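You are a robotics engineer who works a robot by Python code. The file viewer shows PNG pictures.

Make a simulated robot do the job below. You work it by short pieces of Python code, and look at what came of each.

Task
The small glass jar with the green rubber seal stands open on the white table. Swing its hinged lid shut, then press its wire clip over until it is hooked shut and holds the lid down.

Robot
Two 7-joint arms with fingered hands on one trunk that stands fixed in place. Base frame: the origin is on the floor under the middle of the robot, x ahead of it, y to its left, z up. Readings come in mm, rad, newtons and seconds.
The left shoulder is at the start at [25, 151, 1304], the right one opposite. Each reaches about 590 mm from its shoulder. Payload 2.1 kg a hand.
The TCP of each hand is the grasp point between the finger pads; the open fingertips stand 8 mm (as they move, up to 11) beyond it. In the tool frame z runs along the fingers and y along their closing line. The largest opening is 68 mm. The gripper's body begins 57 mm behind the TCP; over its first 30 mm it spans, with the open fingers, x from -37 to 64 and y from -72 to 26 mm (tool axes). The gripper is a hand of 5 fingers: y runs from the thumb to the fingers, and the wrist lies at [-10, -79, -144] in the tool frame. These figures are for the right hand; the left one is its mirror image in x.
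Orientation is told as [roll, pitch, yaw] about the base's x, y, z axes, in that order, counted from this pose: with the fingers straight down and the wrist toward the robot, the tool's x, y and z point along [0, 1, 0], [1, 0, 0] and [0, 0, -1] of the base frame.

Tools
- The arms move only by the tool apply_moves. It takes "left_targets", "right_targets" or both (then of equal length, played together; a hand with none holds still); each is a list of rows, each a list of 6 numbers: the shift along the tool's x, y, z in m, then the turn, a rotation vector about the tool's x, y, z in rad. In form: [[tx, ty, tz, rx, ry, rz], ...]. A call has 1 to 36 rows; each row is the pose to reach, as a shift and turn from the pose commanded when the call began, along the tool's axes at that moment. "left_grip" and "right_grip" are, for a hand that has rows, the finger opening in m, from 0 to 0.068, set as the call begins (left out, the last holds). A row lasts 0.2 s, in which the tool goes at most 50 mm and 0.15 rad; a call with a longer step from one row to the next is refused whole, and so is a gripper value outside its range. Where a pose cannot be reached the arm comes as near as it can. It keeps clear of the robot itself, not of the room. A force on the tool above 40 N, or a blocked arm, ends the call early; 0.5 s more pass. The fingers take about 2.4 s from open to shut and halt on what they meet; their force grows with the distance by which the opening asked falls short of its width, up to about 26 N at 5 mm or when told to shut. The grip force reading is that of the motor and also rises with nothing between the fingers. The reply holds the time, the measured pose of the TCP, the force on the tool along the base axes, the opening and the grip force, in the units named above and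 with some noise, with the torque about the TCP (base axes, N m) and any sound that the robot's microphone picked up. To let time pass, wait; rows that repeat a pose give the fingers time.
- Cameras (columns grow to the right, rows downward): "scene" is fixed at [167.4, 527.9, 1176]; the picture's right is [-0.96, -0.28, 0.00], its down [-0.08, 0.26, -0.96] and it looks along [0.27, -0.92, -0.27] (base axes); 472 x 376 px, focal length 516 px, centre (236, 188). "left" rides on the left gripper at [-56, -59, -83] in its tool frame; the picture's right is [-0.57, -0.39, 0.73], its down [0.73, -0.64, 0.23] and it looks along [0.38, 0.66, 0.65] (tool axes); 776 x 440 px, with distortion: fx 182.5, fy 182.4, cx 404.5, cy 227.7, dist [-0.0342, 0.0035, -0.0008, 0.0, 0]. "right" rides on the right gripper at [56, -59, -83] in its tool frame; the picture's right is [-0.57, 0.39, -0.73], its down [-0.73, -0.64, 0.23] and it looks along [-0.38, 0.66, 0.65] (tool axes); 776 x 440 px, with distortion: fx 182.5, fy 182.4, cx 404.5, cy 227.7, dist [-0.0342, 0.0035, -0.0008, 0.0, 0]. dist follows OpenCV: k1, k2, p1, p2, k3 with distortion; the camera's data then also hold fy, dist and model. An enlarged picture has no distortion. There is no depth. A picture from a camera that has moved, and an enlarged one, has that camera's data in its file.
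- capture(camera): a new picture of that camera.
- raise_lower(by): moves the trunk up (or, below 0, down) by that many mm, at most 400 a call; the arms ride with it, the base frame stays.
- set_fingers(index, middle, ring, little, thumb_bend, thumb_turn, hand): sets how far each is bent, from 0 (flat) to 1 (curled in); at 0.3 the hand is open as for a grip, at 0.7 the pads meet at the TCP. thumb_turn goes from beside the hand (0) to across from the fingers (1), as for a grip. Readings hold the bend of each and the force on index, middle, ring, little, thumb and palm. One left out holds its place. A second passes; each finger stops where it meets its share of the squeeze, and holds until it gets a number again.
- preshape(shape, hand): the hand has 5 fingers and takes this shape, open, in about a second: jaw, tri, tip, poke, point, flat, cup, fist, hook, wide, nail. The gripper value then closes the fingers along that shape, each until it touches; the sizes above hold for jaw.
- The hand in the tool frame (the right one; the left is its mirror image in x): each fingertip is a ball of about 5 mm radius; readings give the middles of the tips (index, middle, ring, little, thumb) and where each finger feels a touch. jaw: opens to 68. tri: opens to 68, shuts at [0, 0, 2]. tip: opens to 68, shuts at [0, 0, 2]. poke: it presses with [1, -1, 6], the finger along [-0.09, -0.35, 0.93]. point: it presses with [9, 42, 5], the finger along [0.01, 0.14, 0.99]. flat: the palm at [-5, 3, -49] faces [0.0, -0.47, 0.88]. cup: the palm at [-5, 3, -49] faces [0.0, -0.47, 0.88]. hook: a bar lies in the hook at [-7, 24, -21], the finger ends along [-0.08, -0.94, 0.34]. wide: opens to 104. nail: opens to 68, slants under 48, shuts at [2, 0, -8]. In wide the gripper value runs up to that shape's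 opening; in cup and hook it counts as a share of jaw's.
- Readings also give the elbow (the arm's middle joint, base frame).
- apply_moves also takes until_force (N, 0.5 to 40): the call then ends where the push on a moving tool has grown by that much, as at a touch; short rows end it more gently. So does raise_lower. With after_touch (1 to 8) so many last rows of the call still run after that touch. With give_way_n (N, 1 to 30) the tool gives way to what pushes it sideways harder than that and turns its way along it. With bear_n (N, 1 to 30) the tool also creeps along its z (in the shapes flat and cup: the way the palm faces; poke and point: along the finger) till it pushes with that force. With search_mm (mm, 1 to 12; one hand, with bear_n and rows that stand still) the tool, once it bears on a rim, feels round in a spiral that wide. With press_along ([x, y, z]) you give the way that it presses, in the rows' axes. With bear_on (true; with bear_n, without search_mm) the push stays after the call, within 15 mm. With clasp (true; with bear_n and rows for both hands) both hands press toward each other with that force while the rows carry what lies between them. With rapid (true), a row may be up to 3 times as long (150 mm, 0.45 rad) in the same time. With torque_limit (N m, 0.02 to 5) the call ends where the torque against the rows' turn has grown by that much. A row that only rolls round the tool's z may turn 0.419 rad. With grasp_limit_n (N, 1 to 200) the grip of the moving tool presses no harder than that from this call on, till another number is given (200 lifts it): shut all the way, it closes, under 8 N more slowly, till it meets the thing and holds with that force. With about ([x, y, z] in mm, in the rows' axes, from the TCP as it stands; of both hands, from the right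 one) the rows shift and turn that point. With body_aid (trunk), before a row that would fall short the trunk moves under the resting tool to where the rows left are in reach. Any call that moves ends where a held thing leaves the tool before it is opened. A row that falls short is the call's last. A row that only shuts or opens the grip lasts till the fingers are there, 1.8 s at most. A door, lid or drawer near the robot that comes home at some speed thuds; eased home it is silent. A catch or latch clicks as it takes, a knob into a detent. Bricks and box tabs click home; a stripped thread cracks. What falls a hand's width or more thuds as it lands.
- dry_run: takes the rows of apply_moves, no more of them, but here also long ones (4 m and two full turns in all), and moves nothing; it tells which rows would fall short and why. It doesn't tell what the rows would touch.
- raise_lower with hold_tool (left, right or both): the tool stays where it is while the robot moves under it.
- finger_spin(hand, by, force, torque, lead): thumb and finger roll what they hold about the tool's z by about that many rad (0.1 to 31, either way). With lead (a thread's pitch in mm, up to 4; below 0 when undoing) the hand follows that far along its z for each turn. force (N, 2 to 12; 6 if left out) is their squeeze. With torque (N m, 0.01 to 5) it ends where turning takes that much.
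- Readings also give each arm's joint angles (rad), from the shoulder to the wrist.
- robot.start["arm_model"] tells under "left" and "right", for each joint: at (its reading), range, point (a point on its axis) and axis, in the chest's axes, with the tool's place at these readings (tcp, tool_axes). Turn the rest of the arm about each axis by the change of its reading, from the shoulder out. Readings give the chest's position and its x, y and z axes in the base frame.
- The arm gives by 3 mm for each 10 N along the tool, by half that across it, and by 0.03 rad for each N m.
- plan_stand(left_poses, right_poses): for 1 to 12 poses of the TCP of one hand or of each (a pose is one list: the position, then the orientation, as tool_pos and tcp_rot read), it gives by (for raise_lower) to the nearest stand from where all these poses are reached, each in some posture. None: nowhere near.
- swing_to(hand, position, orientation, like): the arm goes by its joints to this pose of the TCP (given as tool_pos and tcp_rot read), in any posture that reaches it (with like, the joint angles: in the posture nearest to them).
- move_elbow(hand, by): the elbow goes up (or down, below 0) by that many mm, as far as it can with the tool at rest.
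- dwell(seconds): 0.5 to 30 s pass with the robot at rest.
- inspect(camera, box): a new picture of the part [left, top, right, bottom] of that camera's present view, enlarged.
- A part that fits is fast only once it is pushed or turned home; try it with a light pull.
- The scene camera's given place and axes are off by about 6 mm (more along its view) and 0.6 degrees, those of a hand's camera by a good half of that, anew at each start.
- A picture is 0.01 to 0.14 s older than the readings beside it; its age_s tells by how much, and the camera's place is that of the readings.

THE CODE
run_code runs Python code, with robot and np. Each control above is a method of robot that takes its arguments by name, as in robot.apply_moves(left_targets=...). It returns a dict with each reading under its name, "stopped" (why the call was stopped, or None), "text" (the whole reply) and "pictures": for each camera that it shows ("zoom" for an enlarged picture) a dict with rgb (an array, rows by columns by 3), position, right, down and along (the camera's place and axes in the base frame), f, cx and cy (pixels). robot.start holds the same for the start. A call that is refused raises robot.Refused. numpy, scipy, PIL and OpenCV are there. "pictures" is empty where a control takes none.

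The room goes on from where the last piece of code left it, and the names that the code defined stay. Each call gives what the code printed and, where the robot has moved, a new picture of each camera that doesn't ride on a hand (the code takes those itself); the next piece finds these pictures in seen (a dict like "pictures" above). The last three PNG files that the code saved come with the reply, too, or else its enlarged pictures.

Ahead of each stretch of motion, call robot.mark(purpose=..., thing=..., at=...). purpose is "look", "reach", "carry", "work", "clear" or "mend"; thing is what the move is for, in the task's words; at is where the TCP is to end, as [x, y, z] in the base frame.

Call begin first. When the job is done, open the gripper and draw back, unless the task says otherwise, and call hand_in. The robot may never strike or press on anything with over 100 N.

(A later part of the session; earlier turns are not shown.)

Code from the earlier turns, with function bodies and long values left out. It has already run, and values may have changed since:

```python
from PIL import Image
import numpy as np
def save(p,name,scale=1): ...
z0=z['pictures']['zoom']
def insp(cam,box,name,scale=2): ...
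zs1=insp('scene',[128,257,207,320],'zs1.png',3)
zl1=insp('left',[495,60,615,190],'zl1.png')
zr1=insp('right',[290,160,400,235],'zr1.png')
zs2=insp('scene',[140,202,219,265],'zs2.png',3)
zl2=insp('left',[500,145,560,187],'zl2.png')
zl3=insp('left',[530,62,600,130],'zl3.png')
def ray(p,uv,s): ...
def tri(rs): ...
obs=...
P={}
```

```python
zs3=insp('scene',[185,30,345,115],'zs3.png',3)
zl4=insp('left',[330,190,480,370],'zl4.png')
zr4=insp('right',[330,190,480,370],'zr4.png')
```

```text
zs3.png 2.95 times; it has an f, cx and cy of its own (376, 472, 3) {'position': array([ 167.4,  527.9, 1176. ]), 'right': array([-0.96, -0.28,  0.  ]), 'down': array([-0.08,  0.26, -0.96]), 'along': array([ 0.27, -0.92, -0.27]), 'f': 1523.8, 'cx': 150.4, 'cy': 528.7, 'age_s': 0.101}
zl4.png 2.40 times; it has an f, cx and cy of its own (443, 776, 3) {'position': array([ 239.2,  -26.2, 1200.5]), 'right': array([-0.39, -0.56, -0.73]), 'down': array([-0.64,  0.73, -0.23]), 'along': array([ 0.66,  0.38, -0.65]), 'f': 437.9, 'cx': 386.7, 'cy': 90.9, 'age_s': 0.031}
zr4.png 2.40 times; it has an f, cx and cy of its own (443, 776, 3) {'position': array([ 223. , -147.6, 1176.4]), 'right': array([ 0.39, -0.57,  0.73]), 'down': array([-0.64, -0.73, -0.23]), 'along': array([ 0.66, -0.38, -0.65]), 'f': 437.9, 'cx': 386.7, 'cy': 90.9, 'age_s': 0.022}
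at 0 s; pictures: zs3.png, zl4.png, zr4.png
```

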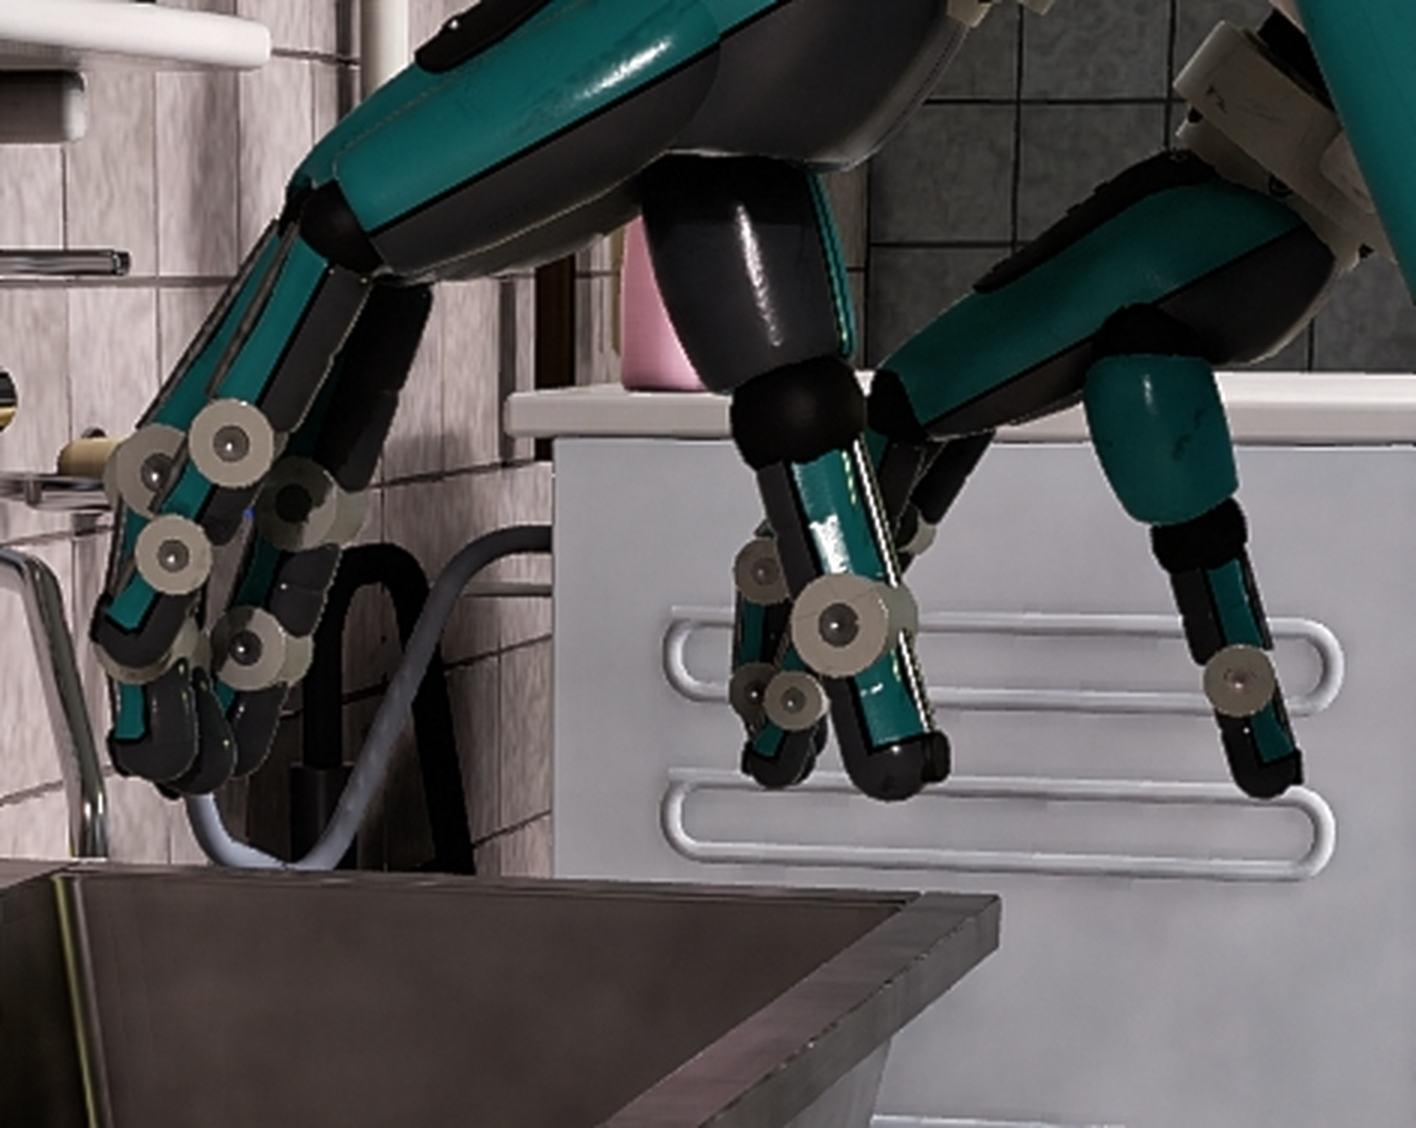

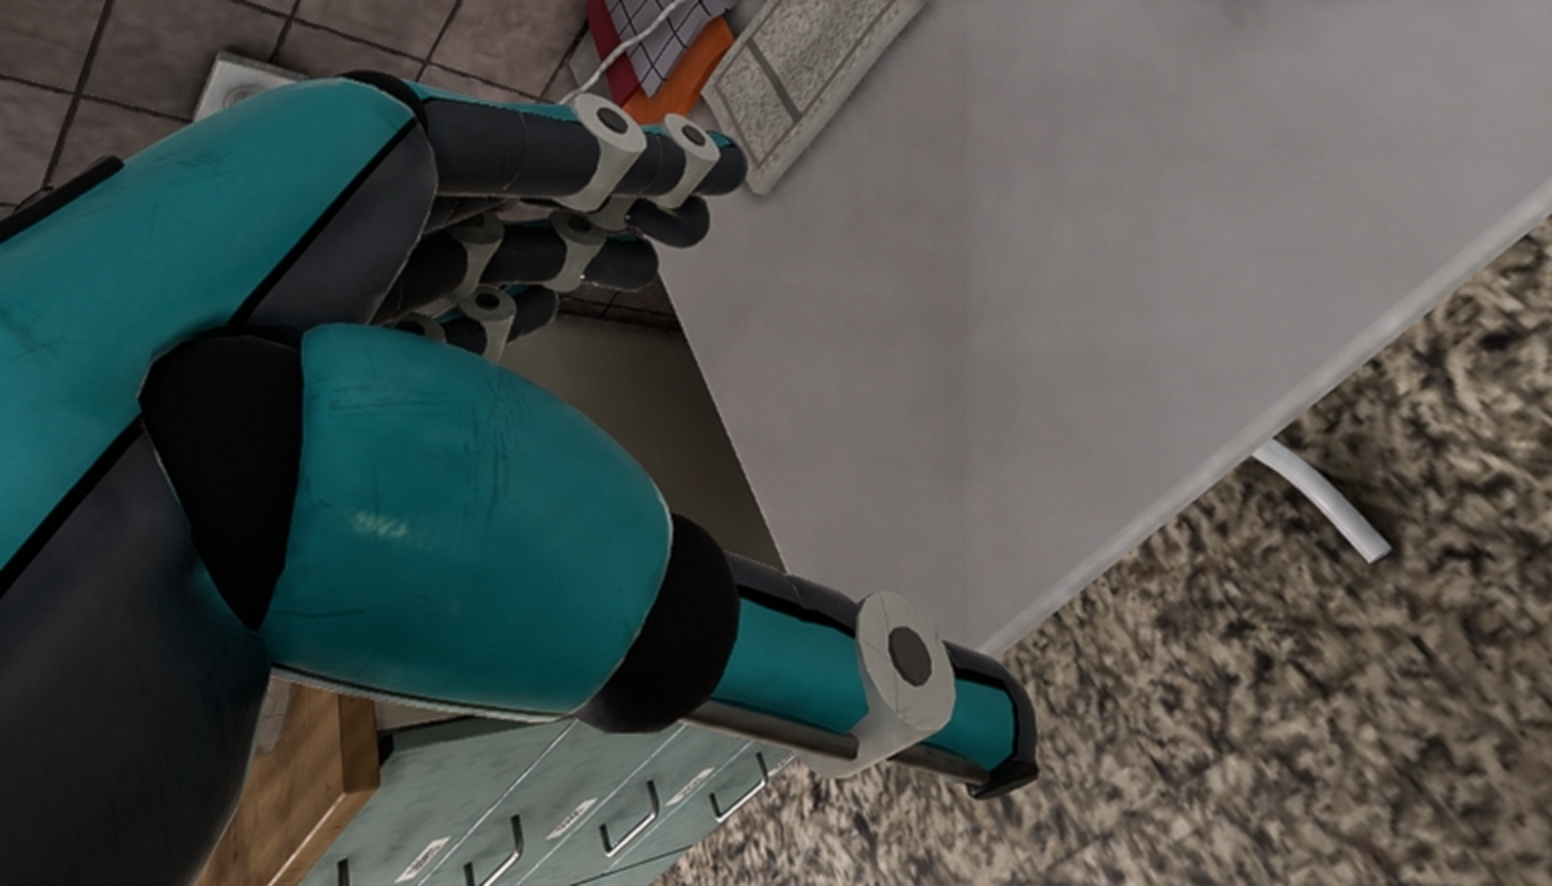

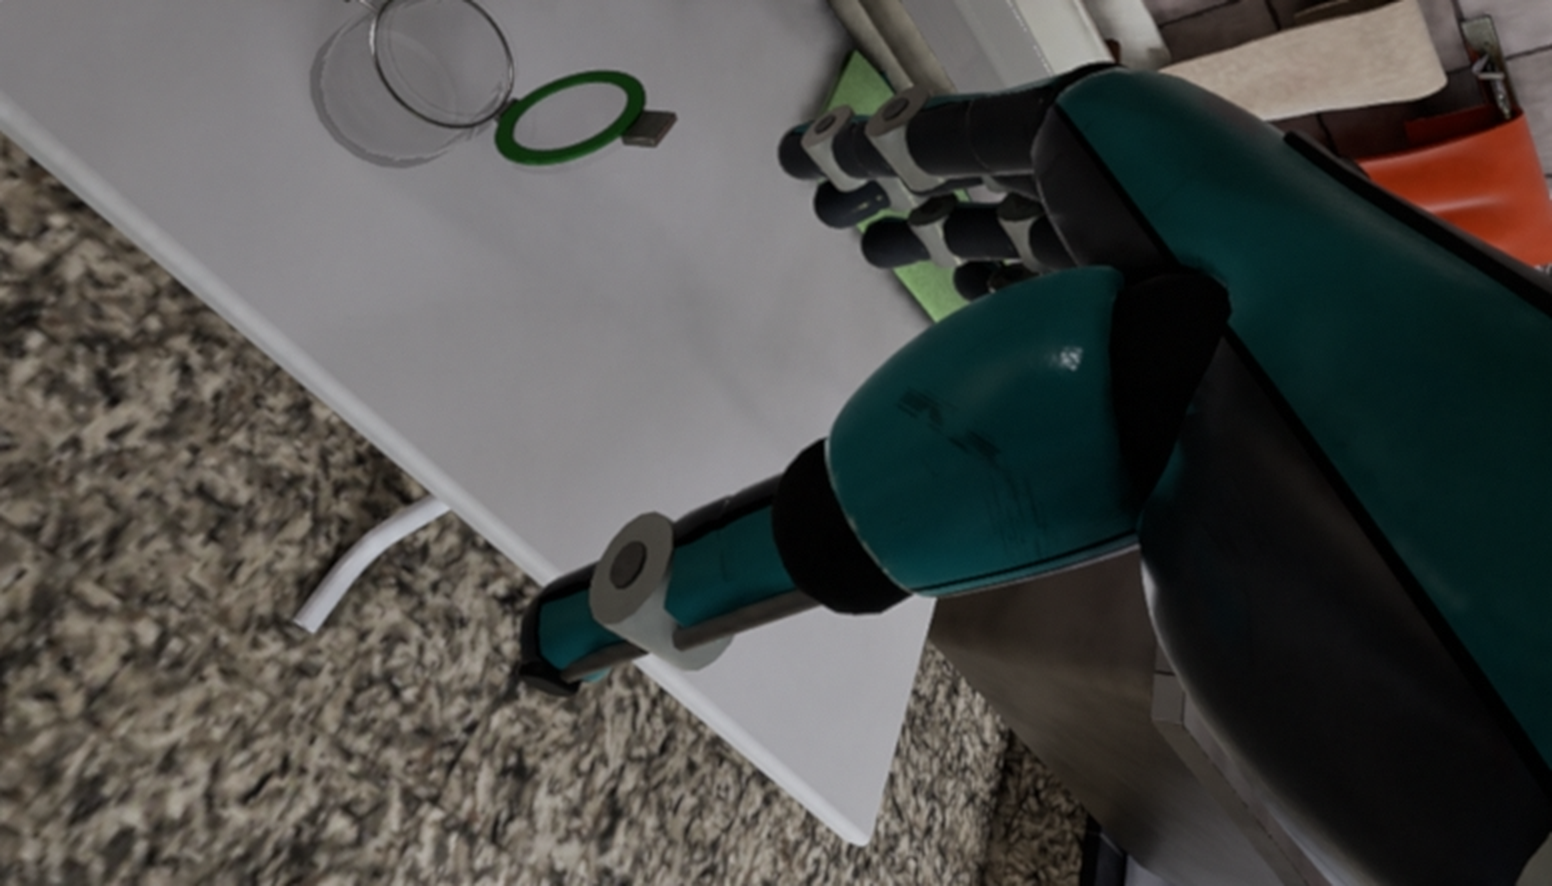

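```python
from scipy.spatial.transform import Rotation as Rot
from scipy.optimize import least_squares
R0=np.array([[0,1,0],[1,0,0],[0,0,-1.]]).T
def Rof(rpy): return Rot.from_euler('xyz',rpy).as_matrix()@R0
def rpyof(R): return Rot.from_matrix(R@R0.T).as_euler('xyz')
S=robot.start
def tips(s,h): return np.array(s[h+'_tool_pos'])+np.array(s[h+'_fingertips'])@Rof(s[h+'_tcp_rot']).T
for p in (zs1,zs2,zs3,z0): p['cam']='scene'
for p in (zl1,zl2,zl3,zl4): p['cam']='left'
for p in (zr1,zr4): p['cam']='right'
CAL={c:np.zeros(6) for c in('scene','left','right')}
def campose(p,cal=None):
    c=(cal or CAL)[p['cam']]
    Rc=np.array([p['right'],p['down'],p['along']]).T
    return np.array(p['position'])+Rc@c[:3], Rc@Rot.from_rotvec(c[3:]).as_matrix()
def proj(p,X,s=1,cal=None):
    o,Rc=campose(p,cal); q=(np.atleast_2d(X)-o)@Rc
    uv=np.c_[q[:,0]/q[:,2]*p['f']+p['cx'],q[:,1]/q[:,2]*p['f']+p['cy']]
    return (uv+0.5)*s-0.5
def ray(p,uv,s):
    o,Rc=campose(p)
    u=(uv[0]+0.5)/s-0.5; v=(uv[1]+0.5)/s-0.5
    d=Rc@np.array([(u-p['cx'])/p['f'],(v-p['cy'])/p['f'],1]); return o,d/np.linalg.norm(d)
nom=np.array([[4,38,2],[-7,39,3],[-18,39,0],[-28,37.5,-13],[0,-39,1.2]])
tl=np.array(S['left_tool_pos'])+(nom*[-1,1,1])@Rof(S['left_tcp_rot']).T
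tr=np.array(S['right_tool_pos'])+(nom)@Rof(S['right_tcp_rot']).T
known=[(zl4,uv,2,X,0.7) for uv,X in zip([(718,163),(682,220),(630,263),(531,305),(985,722)],tl)]
known+=[(zr4,uv,2,X,0.7) for uv,X in zip([(805,152),(839,203),(887,243),(976,277),(568,628)],tr)]
known+=[(zs3,uv,3,X,1.0) for uv,X in zip([(240,745),(195,760),(155,745),(133,622),(888,757),(775,762),(1262,767)],list(tl)+[tr[0],tr[4]])]
def BA(obs,known,extra=None,verbose=True):
    global CAL,P,COV
    names=list(obs); cams=list(CAL)
    x0=np.r_[np.concatenate([CAL[c] for c in cams]),np.concatenate([tri([ray(*a) for a in obs[n]])[0] for n in names])]
    def un(x): return {c:x[6*i:6*i+6] for i,c in enumerate(cams)},{n:x[18+3*i:21+3*i] for i,n in enumerate(names)}
    def res(x):
        cal,pts=un(x); r=[]
        for c in cams:
            k=1 if c=='scene' else 0.6
            r+=list(cal[c][:3]/(np.array([6,6,9])*k))+list(cal[c][3:]/(np.radians(0.6)*k))
        for n in names:
            for p,uv,s in obs[n]:
                z=(pts[n]-p['position'])@p['along']
                r+=list((proj(p,pts[n],s,cal)[0]-uv)/s/p['f']*z/0.6)
        for p,uv,s,X,sg in known:
            z=(X-p['position'])@p['along']
            r+=list((proj(p,X,s,cal)[0]-uv)/s/p['f']*z/sg)
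        if extra: r+=extra(pts)
        return np.array(r)
    o=least_squares(res,x0,x_scale='jac'); CAL,P=un(o.x)
    sd=np.sqrt(np.diag(np.linalg.inv(o.jac.T@o.jac))); sc,sp=un(sd)
    if verbose:
        print('rms',np.sqrt(np.mean(o.fun**2)),'max',np.abs(o.fun).max())
        for c in cams: print(c,CAL[c][:3],np.degrees(CAL[c][3:]),'sd',sc[c][:3],np.degrees(sc[c][3:]))
        for n in names: print(n,P[n],sp[n])
    return o
lev=lambda pts:[(pts[a+'_f'][2]-pts[a+'_n'][2])/0.3 for a in('piv','bar','tab','str','lug')]
o=BA(obs,known,lev)
```

```text
rms 0.3493218437273069 max 1.4484007818492488
scene [2.92 3.49 1.42] [-0.64  0.05  0.03] sd [1.92 1.88 4.28] [0.17 0.19 0.21]
left [ 1.13 -2.49  7.82] [ 0.16  0.31 -0.06] sd [0.54 0.66 0.85] [0.22 0.19 0.15]
right [ 1.49 -0.55 -2.67] [ 0.27 -0.07  0.18] sd [0.68 0.75 1.09] [0.24 0.23 0.2 ]
piv_f [ 496.26 -123.9   798.93] [2.1  1.23 2.65]
piv_n [ 465.78 -124.08  798.98] [1.9  1.19 2.64]
bar_f [496.12 -99.2  789.91] [2.1  1.19 2.72]
bar_n [465.82 -99.11 789.97] [1.91 1.16 2.71]
tab_f [488.38 -84.75 784.93] [2.06 1.17 2.76]
tab_n [473.53 -84.85 784.95] [1.96 1.15 2.76]
str_f [ 491.67 -136.3   805.01] [2.06 1.24 2.6 ]
str_n [ 469.91 -136.58  805.01] [1.92 1.22 2.6 ]
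lug_f [ 492.05 -247.35  894.14] [2.03 1.61 2.06]
lug_n [ 471.18 -247.45  894.15] [1.89 1.6  2.06]
lugb_n [ 470.73 -251.02  892.73] [1.92 1.65 2.11]
lugb_f [ 491.92 -251.14  892.46] [2.55 1.88 2.77]
hin_n [ 473.16 -206.69  813.11] [2.03 1.55 2.65]
hin_f [ 489.09 -206.84  812.53] [2.14 1.57 2.69]
at 0 s; pictures: none, as the robot has not moved
```

```python
from PIL import ImageDraw
def onplane(p,uv,s,n,X0):
    o,d=ray(p,uv,s); n=np.array(n,float); return o+d*((np.array(X0)-o)@n)/(d@n)
def circ(c,r,a=(1,0,0),b=(0,1,0),n=720):
    t=np.linspace(0,2*np.pi,n); return np.array(c)+r*(np.outer(np.cos(t),a)+np.outer(np.sin(t),b))
def cres(C,ob):
    r=[]
    for p,s,uvs in ob:
        q=proj(p,C,s)
        z=(C.mean(0)-p['position'])@p['along']
        for uv in uvs:
            a=q[:-1];b=q[1:];d=b-a;t=np.clip(((uv-a)*d).sum(1)/(d*d).sum(1),0,1);e=a+d*t[:,None]-uv
            i=np.argmin((e*e).sum(1)); r.append((d[i,0]*e[i,1]-d[i,1]*e[i,0])/np.linalg.norm(d[i])/s/p['f']*z)
    return r
ringob=[(zs1,3,[(330,320),(380,410),(650,473),(900,440),(1060,368),(1116,270),(1040,180),(760,133),(540,163),(400,222)]),
(zr1,2,[(640,329),(780,397),(843,530),(800,640),(720,664),(590,612),(510,460)]),
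(zl1,2,[(533,625),(620,695),(760,638),(817,540),(735,474),(600,520)])]
o=least_squares(lambda x:cres(circ(x[:3],x[3]),ringob),[481,-170,805,36]);print('ring',o.x,np.abs(o.fun).max());ring=o.x
sealob=[(zs2,3,[(347,630),(415,400),(560,265),(735,224),(950,305),(1085,600),(1020,830),(700,1010),(470,920)]),
(zl3,2,[(455,560),(530,360),(735,265),(900,320),(970,520),(900,720),(695,813),(520,735)]),
(zr1,2,[(804,690),(900,576),(1070,529),(1166,590),(1050,705),(900,748)])]
def sealc(x): return circ(x[:3],x[3],(np.cos(x[5]),np.sin(x[5]),0),(-np.sin(x[5])*np.cos(x[4]),np.cos(x[5])*np.cos(x[4]),np.sin(x[4])))
o=least_squares(lambda x:cres(sealc(x),sealob),[481,-225,848,37,2.0,0]);print('seal',o.x,np.degrees(o.x[4:]),np.abs(o.fun).max());seal=o.x
def overlay(p,curves,name,s=2,pts=()):
    im=Image.fromarray(p['rgb'].astype(np.uint8)); im=im.resize((im.width*s,im.height*s),Image.LANCZOS); d=ImageDraw.Draw(im)
    cols=['red','cyan','yellow','magenta','lime','blue']
    for i,C in enumerate(curves): d.line([tuple(a) for a in proj(p,np.array(C),s)],fill=cols[i%6],width=1)
    for X in pts:
        u,v=proj(p,X,s)[0]; d.ellipse([u-3,v-3,u+3,v+3],outline='red')
    im.save(name)
zs5=insp('scene',[125,255,215,327],'zs5.png',3); zs5['cam']='scene'
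baseob=[(zr1,2,[(358,550),(385,640),(470,722),(580,764),(650,748),(385,478)]),(zl1,2,[(670,790),(770,752),(835,695),(862,640),(615,778)])]
o=least_squares(lambda x:cres(circ([ring[0],ring[1],x[0]],x[1]),baseob),[750,42]);print('base',o.x,np.abs(o.fun).max());base=o.x
cs=[circ(ring[:3],ring[3]),sealc(seal),circ([ring[0],ring[1],base[0]],base[1]),circ([ring[0],ring[1],ring[2]+7],35),circ([ring[0],ring[1],ring[2]-16],base[1])]
overlay(zs5,cs,'a.png',3);overlay(zr1,cs,'b.png');overlay(zl1,cs,'c.png')
```

```text
ring [ 481.12 -170.3   804.72   35.05] 0.7398768054624102
seal [ 481.38 -222.54  848.78   36.93    2.01   -0.01] [115.01  -0.58] 1.3061727101399434
zs5.png 5.22 times; it has an f, cx and cy of its own (376, 472, 3) {'position': array([ 167.4,  527.9, 1176. ]), 'right': array([-0.96, -0.28,  0.  ]), 'down': array([-0.08,  0.26, -0.96]), 'along': array([ 0.27, -0.92, -0.27]), 'f': 2697.4, 'cx': 580.7, 'cy': -349.9, 'age_s': 0.101}
base [748.09  40.15] 1.7622982356193222
at 0 s; pictures: a.png, b.png, c.png
```

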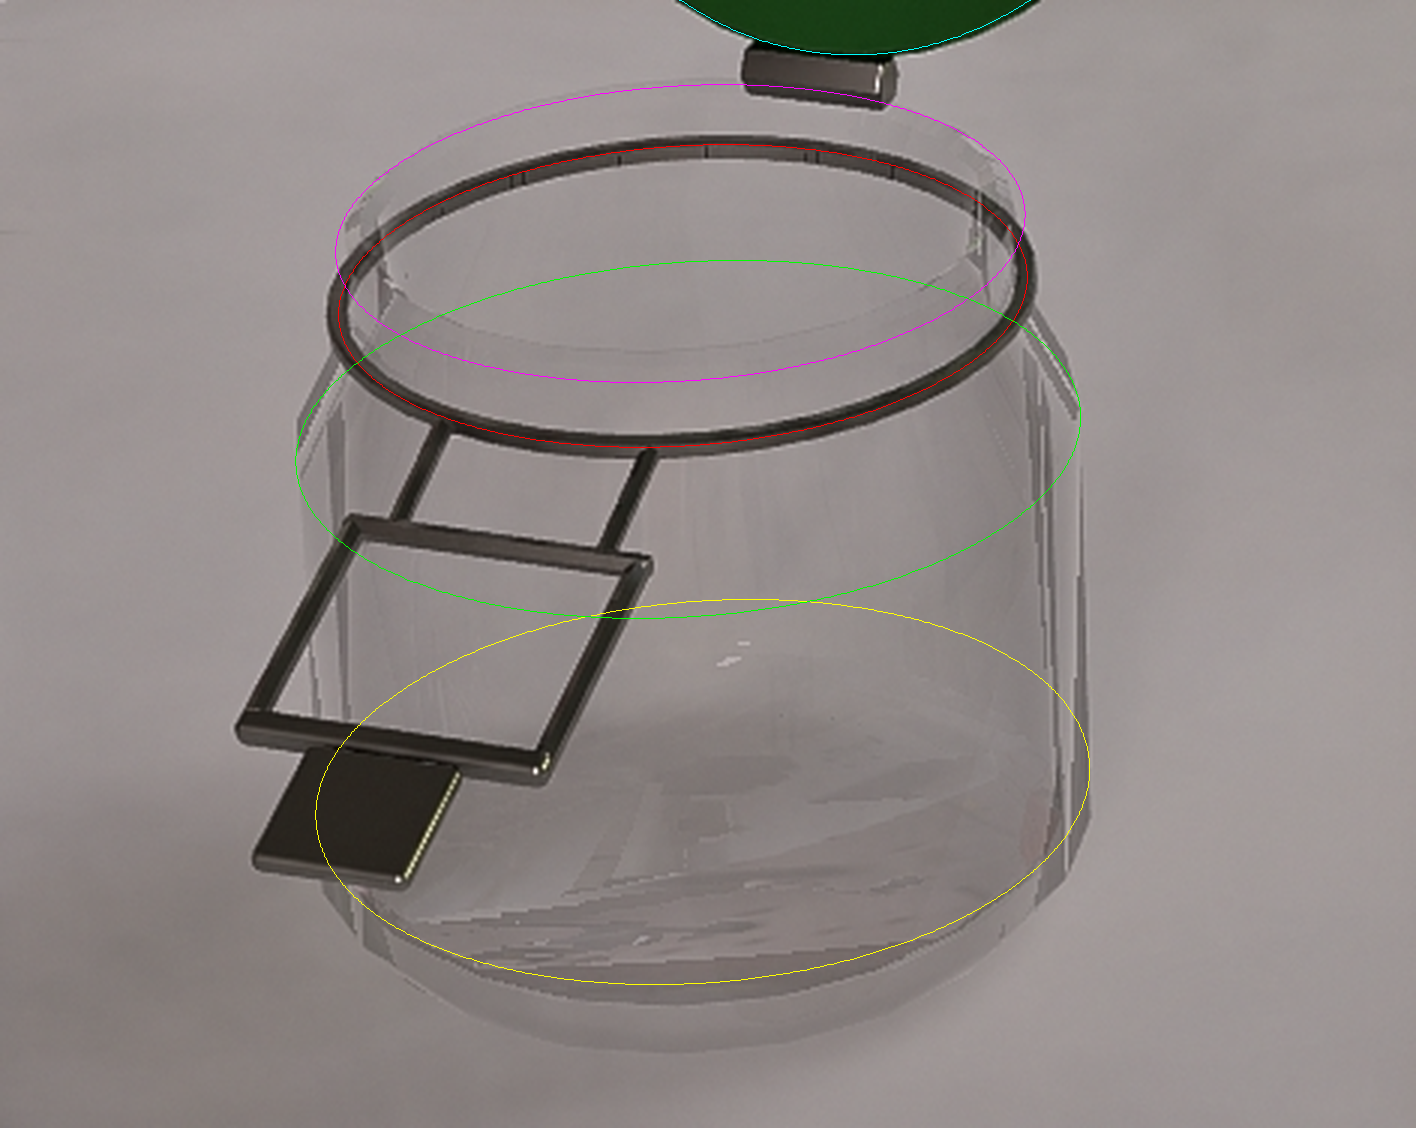

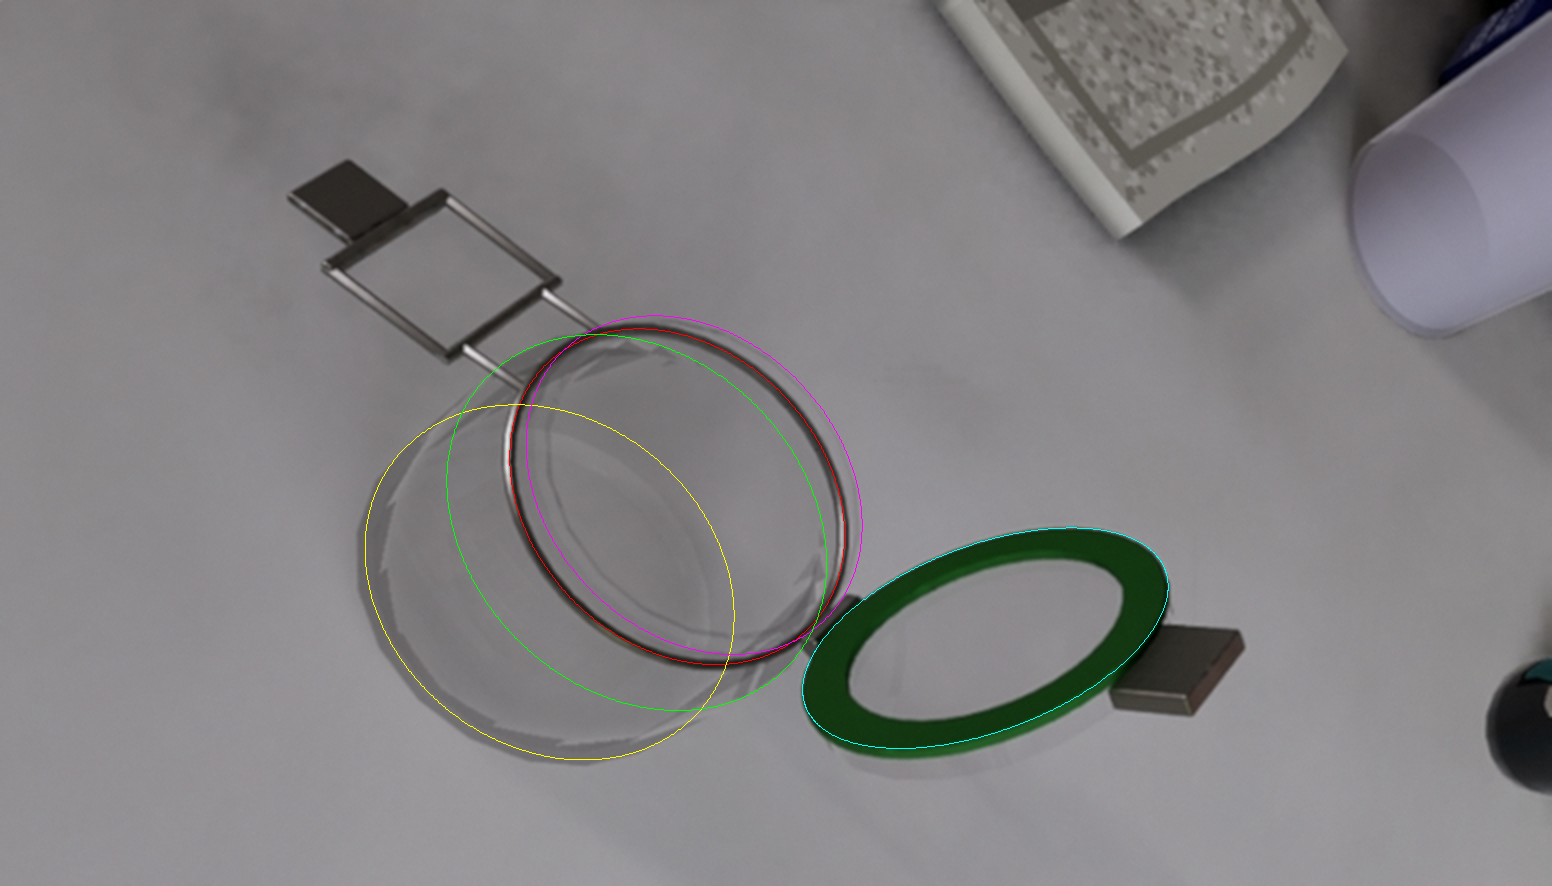

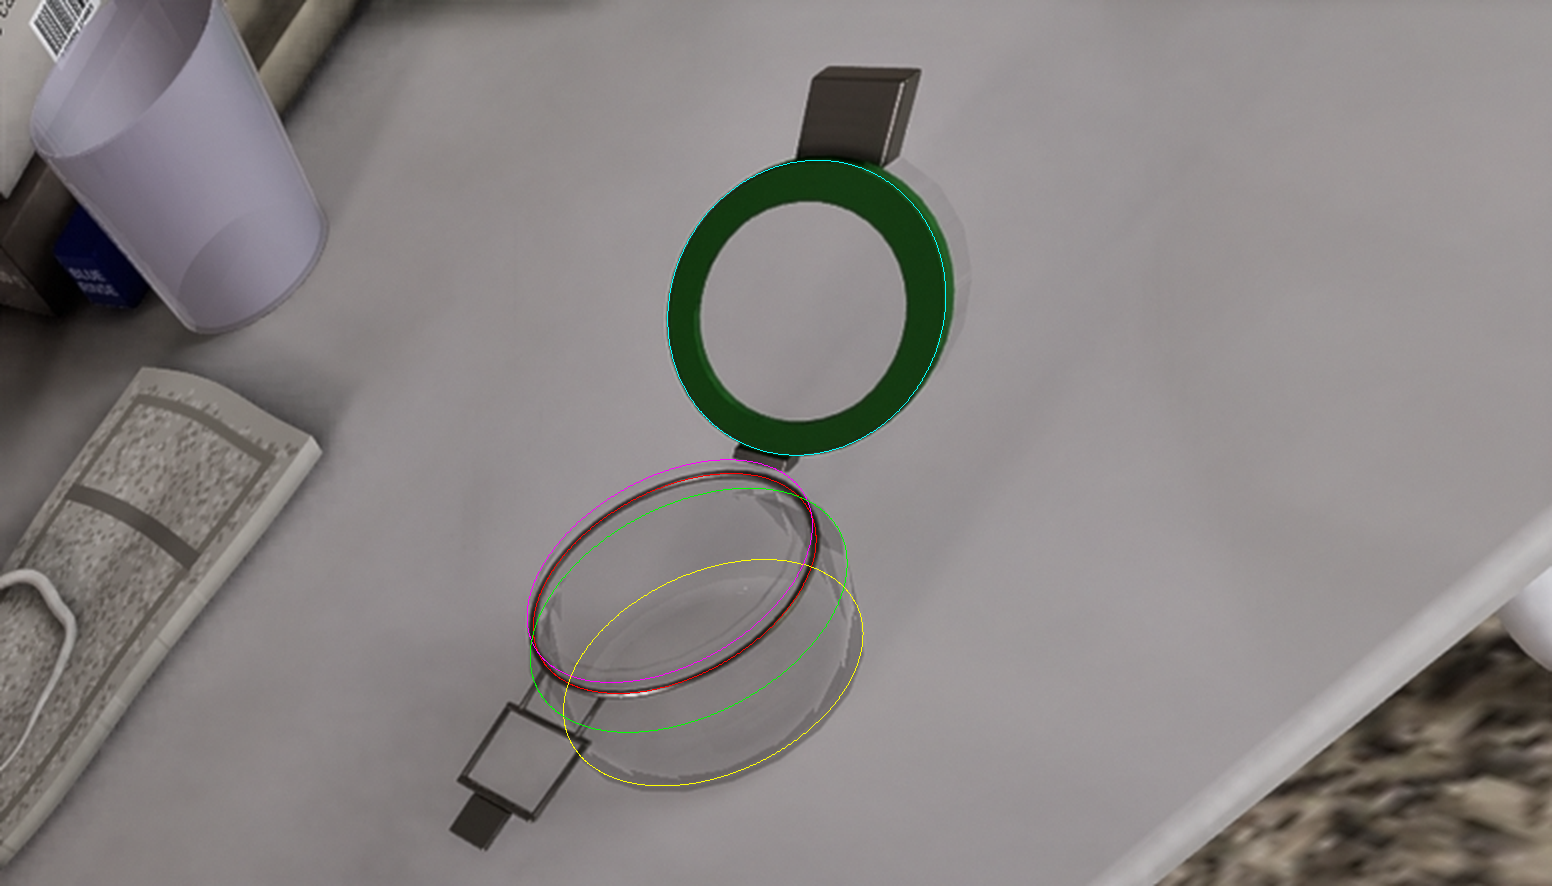

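```python
sc0=S['pictures']['scene']; sc0['cam']='scene'
for uv in [(301,211),(262,290),(220,374),(160,199),(115,238),(63,283),(25,268)]:
    print(uv,onplane(sc0,uv,1,[0,0,1],[0,0,736]))
def pose_tip(tipw,tipt,rpy):
    R=Rof(rpy); return list(np.array(tipw)-R@np.array(tipt))+list(rpy)
H=np.array([481.1,-208,814.]); C=np.array([481.1,-124,799.])
def lidpt(a,al,no): a=np.radians(a); return H+np.array([0,al*np.cos(a)-no*np.sin(a),al*np.sin(a)+no*np.cos(a)])
def clippt(a,al,no): a=np.radians(a); return C+np.array([0,al*np.cos(a)-no*np.sin(a),al*np.sin(a)+no*np.cos(a)])
for ly in (-30,-45,-60,-75):
  for lp in (0,-15):
    L=[pose_tip(clippt(a,35,-7),[-12,70,-12],[0,np.radians(lp),np.radians(ly)]) for a in(-35,45,110)]
    print('L',ly,lp,robot.plan_stand(left_poses=L)['text'])
for ry in (0,30,45,60,75,90):
    Rr=[pose_tip(lidpt(a,50,15),[-5,55,-3],[0,0,np.radians(ry)]) for a in(130,90,45,0)]
    print('R',ry,robot.plan_stand(right_poses=Rr)['text'])
```

```text
(301, 211) [ 357.03 -733.8   736.  ]
(262, 290) [ 353.12 -285.31  736.  ]
(220, 374) [351.64 -37.56 736.  ]
(160, 199) [ 749.64 -726.02  736.  ]
(115, 238) [ 727.2  -433.19  736.  ]
(63, 283) [ 710.22 -209.75  736.  ]
(25, 268) [ 819.01 -244.45  736.  ]
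L -30 0 by: -400.0
L -30 -15 by: -400.0
L -45 0 by: -400.0
L -45 -15 by: -400.0
L -60 0 by: -400.0
L -60 -15 by: -500.0
L -75 0 by: None
L -75 -15 by: None
R 0 by: -300.0
R 30 by: -300.0
R 45 by: -400.0
R 60 by: None
R 75 by: None
R 90 by: None
at 0 s; pictures: scene
```

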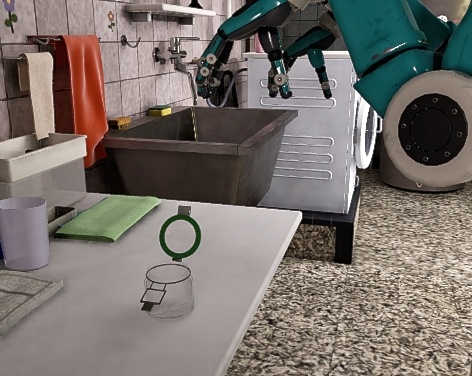

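```python
AM=S['arm_model']
def fk(h,q):
    m=AM[h]; R=np.eye(3); t=np.zeros(3); pts=[]
    for i in range(7):
        p=np.array(m['point'][i]);a=np.array(m['axis'][i]);a=a/np.linalg.norm(a)
        pts.append(R@p+t)
        Ri=Rot.from_rotvec(a*(q[i]-m['at'][i])).as_matrix()
        t=R@(p-Ri@p)+t; R=R@Ri
    return R@np.array(m['tcp'])+t, R@np.array(m['tool_axes']).T, np.array(pts)
CP=np.array(S['chest position']); CR=np.array(S['chest axes']).T
for h in('left','right'):
    p,R,pts=fk(h,S[h+'_joint angles']); print(h,CP+CR@p,CP+CR.T@p,S[h+'_tool_pos'],CP+CR@pts[3],S[h+'_elbow']); print(CR@R)
    print((pts-p)@R)
    for e in (0.035,0.2,0.4,0.6,0.8,1.0):
        q=np.array(S[h+'_joint angles']);q[3]=e; pts=fk(h,q)[2]; print(e,np.linalg.norm(pts[5]-pts[1]),end='; ')
    print()
```

```text
left [ 295.7    31.5  1119.28] [ 304.94   31.   1134.36] [298.7, 30.1, 1118.8] [ 112.69  116.74 1105.19] [113.6, 117.0, 1106.2]
[[ 0.  1.  0.]
 [ 1. -0. -0.]
 [-0.  0. -1.]]
[[  60.03 -270.29 -185.15]
 [ 119.23 -270.32 -185.15]
 [ 112.86 -250.29 -123.07]
 [  85.16 -183.05   13.85]
 [  54.22 -136.88  -27.56]
 [   9.85  -79.27 -143.85]
 [   9.92  -46.17  -99.92]]
0.035 420.9770029393693; 0.2 423.1173841398826; 0.4 421.8591560370669; 0.6 416.39250988268407; 0.8 406.772334184045; 1.0 393.09525741770483; 
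right [ 280.33 -201.26 1094.62] [ 290.84 -201.82 1109.58] [284.6, -204.2, 1093.0] [  44.49 -297.25 1141.17] [43.2, -297.6, 1141.9]
[[-0.  1.  0.]
 [ 1.  0. -0.]
 [-0.  0. -1.]]
[[ 109.91 -254.54 -209.91]
 [  50.81 -254.65 -209.9 ]
 [   7.03 -256.61 -161.13]
 [ -95.6  -235.91  -46.92]
 [ -76.1  -173.22  -69.15]
 [  -9.96  -79.17 -143.81]
 [  -9.99  -46.07  -99.88]]
0.035 420.85993146819857; 0.2 423.0054496293072; 0.4 421.7544610925565; 0.6 416.2960956609466; 0.8 406.68515855801786; 1.0 393.01818516420394;
at 0 s; pictures: none, as the robot has not moved
```

```python
def ik(h,pos,R,q0,cp=None,cr=None):
    cp=CP if cp is None else cp; cr=CR if cr is None else cr
    rg=np.array(AM[h]['range']); q0=np.clip(q0,rg[:,0]+1e-3,rg[:,1]-1e-3)
    def r(q):
        p,Rr,_=fk(h,q); return np.r_[cp+cr@p-pos,200*Rot.from_matrix((cr@Rr)@R.T).as_rotvec(),0.5*(q-q0)]
    o=least_squares(r,q0,bounds=(rg[:,0],rg[:,1])); return o.x,np.linalg.norm(o.fun[:6])
D=np.radians
for dz in(-300,-330,-360):
  cp=CP+[0,0,dz]
  for rpy in ([0,-10,-45],[0,-15,-40],[-15,-10,-35],[0,-15,-55]):
    q=np.array(S['left_joint angles']); out=[]
    for a in(-35,45,115):
        ps=pose_tip(clippt(a,35,-7),[-12,70,-12],D(rpy)); q,e=ik('left',ps[:3],Rof(ps[3:]),q,cp); pts=fk('left',q)[2]
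        out.append((round(e,1),round(np.linalg.norm(pts[5]-pts[1]))))
    print(dz,rpy,out,q,cp+CR@pts[3])
  q=np.array(S['right_joint angles'])
  for a,ro in((130,30),(90,25),(45,15),(0,5)):
        ps=pose_tip(lidpt(a,52,15),[4,38,2],D([ro,0,20])); q,e=ik('right',ps[:3],Rof(ps[3:]),q,cp); pts=fk('right',q)[2]
        print('  R',a,round(e,1),round(np.linalg.norm(pts[5]-pts[1])),q,cp+CR@pts[3])
backob=[(zl3,2,[(890,258),(960,310),(1005,390),(1020,480),(1005,575),(960,660)]),(zr1,2,[(850,772),(920,780),(1040,752)]),(zs2,3,[(1103,570)])]
ua=(0,np.cos(D(115)),np.sin(D(115)))
o=least_squares(lambda x:cres(circ(lidpt(115,37.7,x[0]),x[1],(1,0,0),ua),backob),[10,34]);print('lid back',o.x,o.fun)
```

```text
-300 [0, -10, -45] [(np.float64(0.0), 391), (np.float64(0.0), 377), (np.float64(0.0), 387)] [ 0.88 -0.26 -0.33  1.08  0.36 -1.18 -0.34] [198.54  86.24 885.12]
-300 [0, -15, -40] [(np.float64(0.0), 381), (np.float64(0.0), 365), (np.float64(0.0), 375)] [ 0.78 -0.23 -0.41  1.2   0.3  -1.08 -0.2 ] [186.2   91.07 866.68]
-300 [-15, -10, -35] [(np.float64(0.0), 391), (np.float64(0.0), 376), (np.float64(0.0), 385)] [ 0.83 -0.3  -0.24  1.1   0.38 -1.19 -0.18] [191.28  80.57 878.18]
-300 [0, -15, -55] [(np.float64(0.0), 408), (np.float64(0.0), 394), (np.float64(0.0), 400)] [ 0.93 -0.27 -0.16  0.9   0.53 -1.11 -0.71] [205.13  87.79 894.42]
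  R 130 11.2 423 [ 1.35  0.53  0.08  0.24  0.85 -1.48 -0.71] [ 213.55 -262.4   983.54]
  R 90 0.0 414 [ 1.21  0.46  0.07  0.66  0.84 -1.61 -0.49] [ 215.23 -249.35  953.76]
  R 45 0.0 382 [ 1.01  0.37  0.    1.13  0.74 -1.63 -0.29] [ 208.87 -229.87  912.6 ]
  R 0 0.0 363 [ 0.87  0.31 -0.1   1.32  0.6  -1.54 -0.23] [ 197.54 -215.88  883.99]
-330 [0, -10, -45] [(np.float64(0.0), 382), (np.float64(0.0), 371), (np.float64(0.0), 383)] [ 0.94 -0.27 -0.32  1.12  0.36 -1.27 -0.3 ] [204.75  84.69 865.64]
-330 [0, -15, -40] [(np.float64(0.0), 371), (np.float64(0.0), 358), (np.float64(0.0), 370)] [ 0.83 -0.24 -0.39  1.25  0.3  -1.18 -0.17] [192.87  88.53 846.11]
-330 [-15, -10, -35] [(np.float64(0.0), 382), (np.float64(0.0), 370), (np.float64(0.0), 380)] [ 0.88 -0.31 -0.23  1.15  0.38 -1.28 -0.13] [197.47  79.07 857.69]
-330 [0, -15, -55] [(np.float64(0.0), 399), (np.float64(0.0), 387), (np.float64(0.0), 395)] [ 0.97 -0.27 -0.18  0.97  0.53 -1.2  -0.64] [210.    88.71 872.28]
  R 130 9.9 423 [ 1.43  0.53  0.06  0.24  0.82 -1.54 -0.66] [ 214.27 -262.93  968.68]
  R 90 0.0 414 [ 1.29  0.46  0.05  0.66  0.82 -1.66 -0.45] [ 218.59 -249.7   939.83]
  R 45 0.0 383 [ 1.1   0.37 -0.    1.12  0.74 -1.7  -0.25] [ 215.97 -230.3   898.95]
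  R 0 0.0 362 [ 0.94  0.32 -0.11  1.33  0.61 -1.63 -0.2 ] [ 206.12 -217.19  868.16]
-360 [0, -10, -45] [(np.float64(0.0), 375), (np.float64(0.0), 369), (np.float64(0.0), 381)] [ 1.01 -0.28 -0.3   1.14  0.36 -1.36 -0.28] [211.46  82.38 849.24]
-360 [0, -15, -40] [(np.float64(0.0), 363), (np.float64(0.0), 354), (np.float64(0.0), 367)] [ 0.9  -0.26 -0.37  1.28  0.3  -1.28 -0.15] [200.37  85.2  828.41]
-360 [-15, -10, -35] [(np.float64(0.0), 374), (np.float64(0.0), 366), (np.float64(0.0), 378)] [ 0.95 -0.32 -0.22  1.18  0.37 -1.37 -0.09] [204.48  76.94 840.29]
-360 [0, -15, -55] [(np.float64(0.0), 391), (np.float64(0.0), 383), (np.float64(0.0), 393)] [ 1.03 -0.27 -0.19  1.01  0.52 -1.28 -0.58] [215.81  88.34 853.88]
  R 130 10.1 423 [ 1.51  0.53  0.04  0.24  0.8  -1.59 -0.61] [ 214.09 -262.93  953.91]
  R 90 0.0 416 [ 1.4   0.46  0.03  0.6   0.79 -1.7  -0.42] [ 221.38 -249.34  931.65]
  R 45 0.0 386 [ 1.2   0.37 -0.02  1.08  0.73 -1.76 -0.23] [ 222.58 -230.12  888.36]
  R 0 0.0 363 [ 1.03  0.32 -0.11  1.32  0.62 -1.7  -0.17] [ 214.76 -217.77  854.98]
lid back [ 5.82 36.23] [-0.    0.06 -0.26 -0.28 -0.07 -0.04  1.23  0.15 -0.06 -0.42]
at 0 s; pictures: none, as the robot has not moved
```

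```python
for rpy in ([0,-10,-45],[0,-15,-40],[0,-15,-30]):
  for up in (0,260,300,330,360,400):
    o=[]
    for a in(-35,45,115):
        L=[pose_tip(clippt(a,35,-7)+[0,0,up],[-12,70,-12],D(rpy))]
        o.append(robot.plan_stand(left_poses=L)['text'])
    print('L',rpy,up,o)
for up in (0,260,300,330,360,400):
    o=[]
    for a,rpy in((130,(25,-15,10)),(90,(22,-12,12)),(45,(15,-5,18)),(0,(5,0,25))):
        o.append(robot.plan_stand(right_poses=[pose_tip(lidpt(a,55,13)+[0,0,up],[4,38,2],D(rpy))])['text'])
    print('R',up,o)
```

```text
L [0, -10, -45] 0 ['by: -400.0', 'by: -400.0', 'by: -400.0']
L [0, -10, -45] 260 ['by: -200.0', 'by: -100.0', 'by: -100.0']
L [0, -10, -45] 300 ['by: -100.0', 'by: -100.0', 'by: -100.0']
L [0, -10, -45] 330 ['by: -100.0', 'by: -100.0', 'by: 0.0']
L [0, -10, -45] 360 ['by: -100.0', 'by: 0.0', 'by: 0.0']
L [0, -10, -45] 400 ['by: 0.0', 'by: 0.0', 'by: 0.0']
L [0, -15, -40] 0 ['by: -400.0', 'by: -300.0', 'by: -400.0']
L [0, -15, -40] 260 ['by: -200.0', 'by: -200.0', 'by: -100.0']
L [0, -15, -40] 300 ['by: -200.0', 'by: -100.0', 'by: -100.0']
L [0, -15, -40] 330 ['by: -100.0', 'by: -100.0', 'by: -100.0']
L [0, -15, -40] 360 ['by: -100.0', 'by: 0.0', 'by: 0.0']
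L [0, -15, -40] 400 ['by: 0.0', 'by: 0.0', 'by: 0.0']
L [0, -15, -30] 0 ['by: -400.0', 'by: -300.0', 'by: -400.0']
L [0, -15, -30] 260 ['by: -200.0', 'by: -100.0', 'by: -100.0']
L [0, -15, -30] 300 ['by: -100.0', 'by: -100.0', 'by: -100.0']
L [0, -15, -30] 330 ['by: -100.0', 'by: -100.0', 'by: -100.0']
L [0, -15, -30] 360 ['by: -100.0', 'by: 0.0', 'by: 0.0']
L [0, -15, -30] 400 ['by: 0.0', 'by: 0.0', 'by: 0.0']
R 0 ['by: -400.0', 'by: -400.0', 'by: -300.0', 'by: -400.0']
R 260 ['by: -100.0', 'by: -100.0', 'by: -100.0', 'by: -100.0']
R 300 ['by: -100.0', 'by: 0.0', 'by: 0.0', 'by: 0.0']
R 330 ['by: 0.0', 'by: 0.0', 'by: 0.0', 'by: 0.0']
R 360 ['by: 0.0', 'by: 0.0', 'by: 0.0', 'by: 0.0']
R 400 ['by: 0.0', 'by: 0.0', 'by: 100.0', 'by: 0.0']
at 0 s; pictures: scene
```

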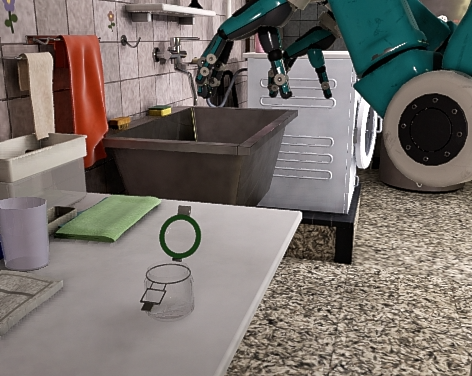

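```python
CMD={h:(np.array(S[h+'_tool_pos'],float),Rof([0,0,0])) for h in('left','right')}
def rows(h,poses):
    p0,Rc=CMD[h]
    return [[float(v) for v in np.r_[Rc.T@(p-p0)/1000,Rot.from_matrix(Rc.T@R).as_rotvec()]] for p,R in poses]
def PT(tipw,tipt,rpyd):
    R=Rof(D(rpyd)); return np.array(tipw,float)-R@np.array(tipt,float),R
for up in (260,300,330,360):
    L=[PT(clippt(a,35,-7)+[0,0,up],[-12,70,-12],[0,-12,-42]) for a in(-35,0,45,90,115,130)]
    print('L',up,robot.dry_run(left_targets=rows('left',L))['text'])
    Rr=[PT(lidpt(a,55,13)+[0,0,up],[4,38,2],rpy) for a,rpy in((130,(25,-15,10)),(90,(22,-12,12)),(45,(15,-5,18)),(0,(5,0,25)))]
    print('R',up,robot.dry_run(right_targets=rows('right',Rr))['text'])
    print('both',robot.dry_run(left_targets=rows('left',L),right_targets=rows('right',[Rr[-1]]*6))['text'])
```

```text
L 260 every row is in reach
left fingertips at the last pose, as now bent (base frame): [[464.0, -115.0, 1070.0], [472.0, -108.0, 1069.0], [479.0, -99.0, 1072.0], [482.0, -89.0, 1084.0], [411.0, -62.0, 1055.0]]
R 260 every row is in reach
right fingertips at the last pose, as now bent (base frame): [[478.0, -151.0, 1088.0], [484.0, -160.0, 1086.0], [489.0, -170.0, 1088.0], [492.0, -181.0, 1099.0], [410.0, -187.0, 1089.0]]
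both every row is in reach
left fingertips at the last pose, as now bent (base frame): [[464.0, -115.0, 1070.0], [472.0, -108.0, 1069.0], [479.0, -99.0, 1072.0], [482.0, -89.0, 1084.0], [411.0, -62.0, 1055.0]]
right fingertips at the last pose, as now bent (base frame): [[478.0, -151.0, 1088.0], [484.0, -160.0, 1086.0], [489.0, -170.0, 1088.0], [492.0, -181.0, 1099.0], [410.0, -187.0, 1089.0]]
L 300 every row is in reach
left fingertips at the last pose, as now bent (base frame): [[464.0, -115.0, 1110.0], [472.0, -108.0, 1109.0], [479.0, -99.0, 1112.0], [482.0, -89.0, 1124.0], [411.0, -62.0, 1095.0]]
R 300 every row is in reach
right fingertips at the last pose, as now bent (base frame): [[478.0, -151.0, 1128.0], [484.0, -160.0, 1126.0], [489.0, -170.0, 1128.0], [492.0, -181.0, 1139.0], [410.0, -187.0, 1129.0]]
both every row is in reach
left fingertips at the last pose, as now bent (base frame): [[464.0, -115.0, 1110.0], [472.0, -108.0, 1109.0], [479.0, -99.0, 1112.0], [482.0, -89.0, 1124.0], [411.0, -62.0, 1095.0]]
right fingertips at the last pose, as now bent (base frame): [[478.0, -151.0, 1128.0], [484.0, -160.0, 1126.0], [489.0, -170.0, 1128.0], [492.0, -181.0, 1139.0], [410.0, -187.0, 1129.0]]
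L 330 every row is in reach
left fingertips at the last pose, as now bent (base frame): [[464.0, -115.0, 1140.0], [472.0, -108.0, 1139.0], [479.0, -99.0, 1142.0], [482.0, -89.0, 1154.0], [411.0, -62.0, 1125.0]]
R 330 every row is in reach
right fingertips at the last pose, as now bent (base frame): [[478.0, -151.0, 1158.0], [484.0, -160.0, 1156.0], [489.0, -170.0, 1158.0], [492.0, -181.0, 1169.0], [410.0, -187.0, 1159.0]]
both every row is in reach
left fingertips at the last pose, as now bent (base frame): [[464.0, -115.0, 1140.0], [472.0, -108.0, 1139.0], [479.0, -99.0, 1142.0], [482.0, -89.0, 1154.0], [411.0, -62.0, 1125.0]]
right fingertips at the last pose, as now bent (base frame): [[478.0, -151.0, 1158.0], [484.0, -160.0, 1156.0], [489.0, -170.0, 1158.0], [492.0, -181.0, 1169.0], [410.0, -187.0, 1159.0]]
L 360 every row is in reach
left fingertips at the last pose, as now bent (base frame): [[464.0, -115.0, 1170.0], [472.0, -108.0, 1169.0], [479.0, -99.0, 1172.0], [482.0, -89.0, 1184.0], [411.0, -62.0, 1155.0]]
R 360 every row is in reach
right fingertips at the last pose, as now bent (base frame): [[478.0, -151.0, 1188.0], [484.0, -160.0, 1186.0], [489.0, -170.0, 1188.0], [492.0, -181.0, 1199.0], [410.0, -187.0, 1189.0]]
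both every row is in reach
left fingertips at the last pose, as now bent (base frame): [[464.0, -115.0, 1170.0], [472.0, -108.0, 1169.0], [479.0, -99.0, 1172.0], [482.0, -89.0, 1184.0], [411.0, -62.0, 1155.0]]
right fingertips at the last pose, as now bent (base frame): [[478.0, -151.0, 1188.0], [484.0, -160.0, 1186.0], [489.0, -170.0, 1188.0], [492.0, -181.0, 1199.0], [410.0, -187.0, 1189.0]]
at 0 s; pictures: scene
```

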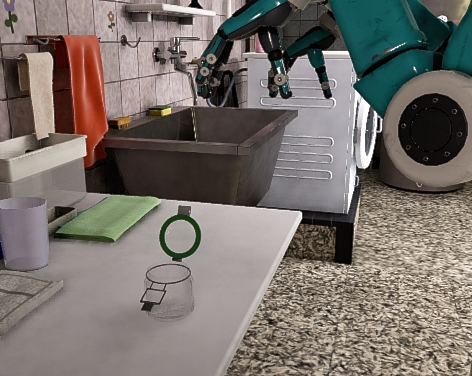

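```python
robot.mark(purpose='reach',thing='hinged lid of the small glass jar',at=[285,-204,813])
st=robot.raise_lower(by=-280); print(st['text'])
def look(cam,X,half,name,scale=2,asp=None):
    p=robot.capture(camera=cam)['pictures'][cam]; p['cam']=cam
    o,Rc=campose(p)
    cs=np.array(X)+half*np.array([[a,b,c] for a,b,c in [(1,0,0),(-1,0,0),(0,1,0),(0,-1,0),(0,0,1),(0,0,-1)]])
    q=(cs-o)@Rc; xy=q[:,:2]/q[:,2:]
    if 'dist' in p:
        r2=(xy**2).sum(1,keepdims=True); k=p['dist']; xy=xy*(1+k[0]*r2+k[1]*r2*r2)
    uv=xy*p['f']+[p['cx'],p['cy']]; hh,ww=p['rgb'].shape[:2]
    box=[int(max(0,uv[:,0].min())),int(max(0,uv[:,1].min())),int(min(ww,uv[:,0].max())),int(min(hh,uv[:,1].max()))]
    z=robot.inspect(camera=cam,box=box)['pictures']['zoom']; z['cam']=cam
    if name: save(z,name,scale)
    return z
zr6=look('right',[481,-165,825],95,'zr6.png')
zl6=look('left',[481,-165,825],95,'zl6.png')
```

```text
clock: 4.0
left_tool_pos: [298.8, 30.5, 833.6]
left_tcp_rot: [-0.002, 0.022, 0.0]
left_wrist_force: [-0.8, 0.2, 0.1]
left_wrist_torque: [-0.02, 0.0, -0.02]
left_gripper_width: 67.9
left_grip_force: 0.1
left_shape: jaw
left_bend: [0.3, 0.3, 0.3, 0.3, 0.3, 0.97]
left_finger forces: [0.0, 0.0, 0.1, 0.1, 0.1, 0.1]
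left_fingertips: [[-4.3, 38.2, 2.5], [7.0, 39.6, 2.9], [18.0, 39.5, 0.0], [28.3, 36.8, -13.7], [0.7, -38.6, 1.7]]
left_joint angles: [0.316, -0.197, -0.52, 2.36, -0.415, -2.019, 0.23]
left_elbow: [109.9, 94.8, 817.0]
right_tool_pos: [283.4, -203.7, 814.4]
right_tcp_rot: [0.002, 0.002, 0.0]
right_wrist_force: [-0.7, 0.1, -1.1]
right_wrist_torque: [-0.02, 0.01, 0.02]
right_gripper_width: 67.8
right_grip_force: 0.1
right_shape: jaw
right_bend: [0.3, 0.3, 0.3, 0.3, 0.3, 0.97]
right_finger forces: [0.0, 0.0, 0.0, 0.0, 0.0, 0.1]
right_fingertips: [[3.8, 37.8, 1.2], [-6.9, 38.1, 2.9], [-18.6, 38.3, 0.3], [-27.7, 36.8, -11.8], [-0.1, -39.0, 1.0]]
right_joint angles: [-0.047, 0.834, 0.096, 2.524, 0.609, -1.548, 0.602]
right_elbow: [47.7, -313.4, 877.1]
trunk travel left (down, up): [-263.0, 641.0]
chest position: [32.3, -1.5, 1024.0]
chest axes: [[0.9914, 0.0002, -0.131], [0.0, 1.0, 0.0015], [0.131, -0.0015, 0.9914]]
at 4 s; pictures: scene, zr6.png, zl6.png
```

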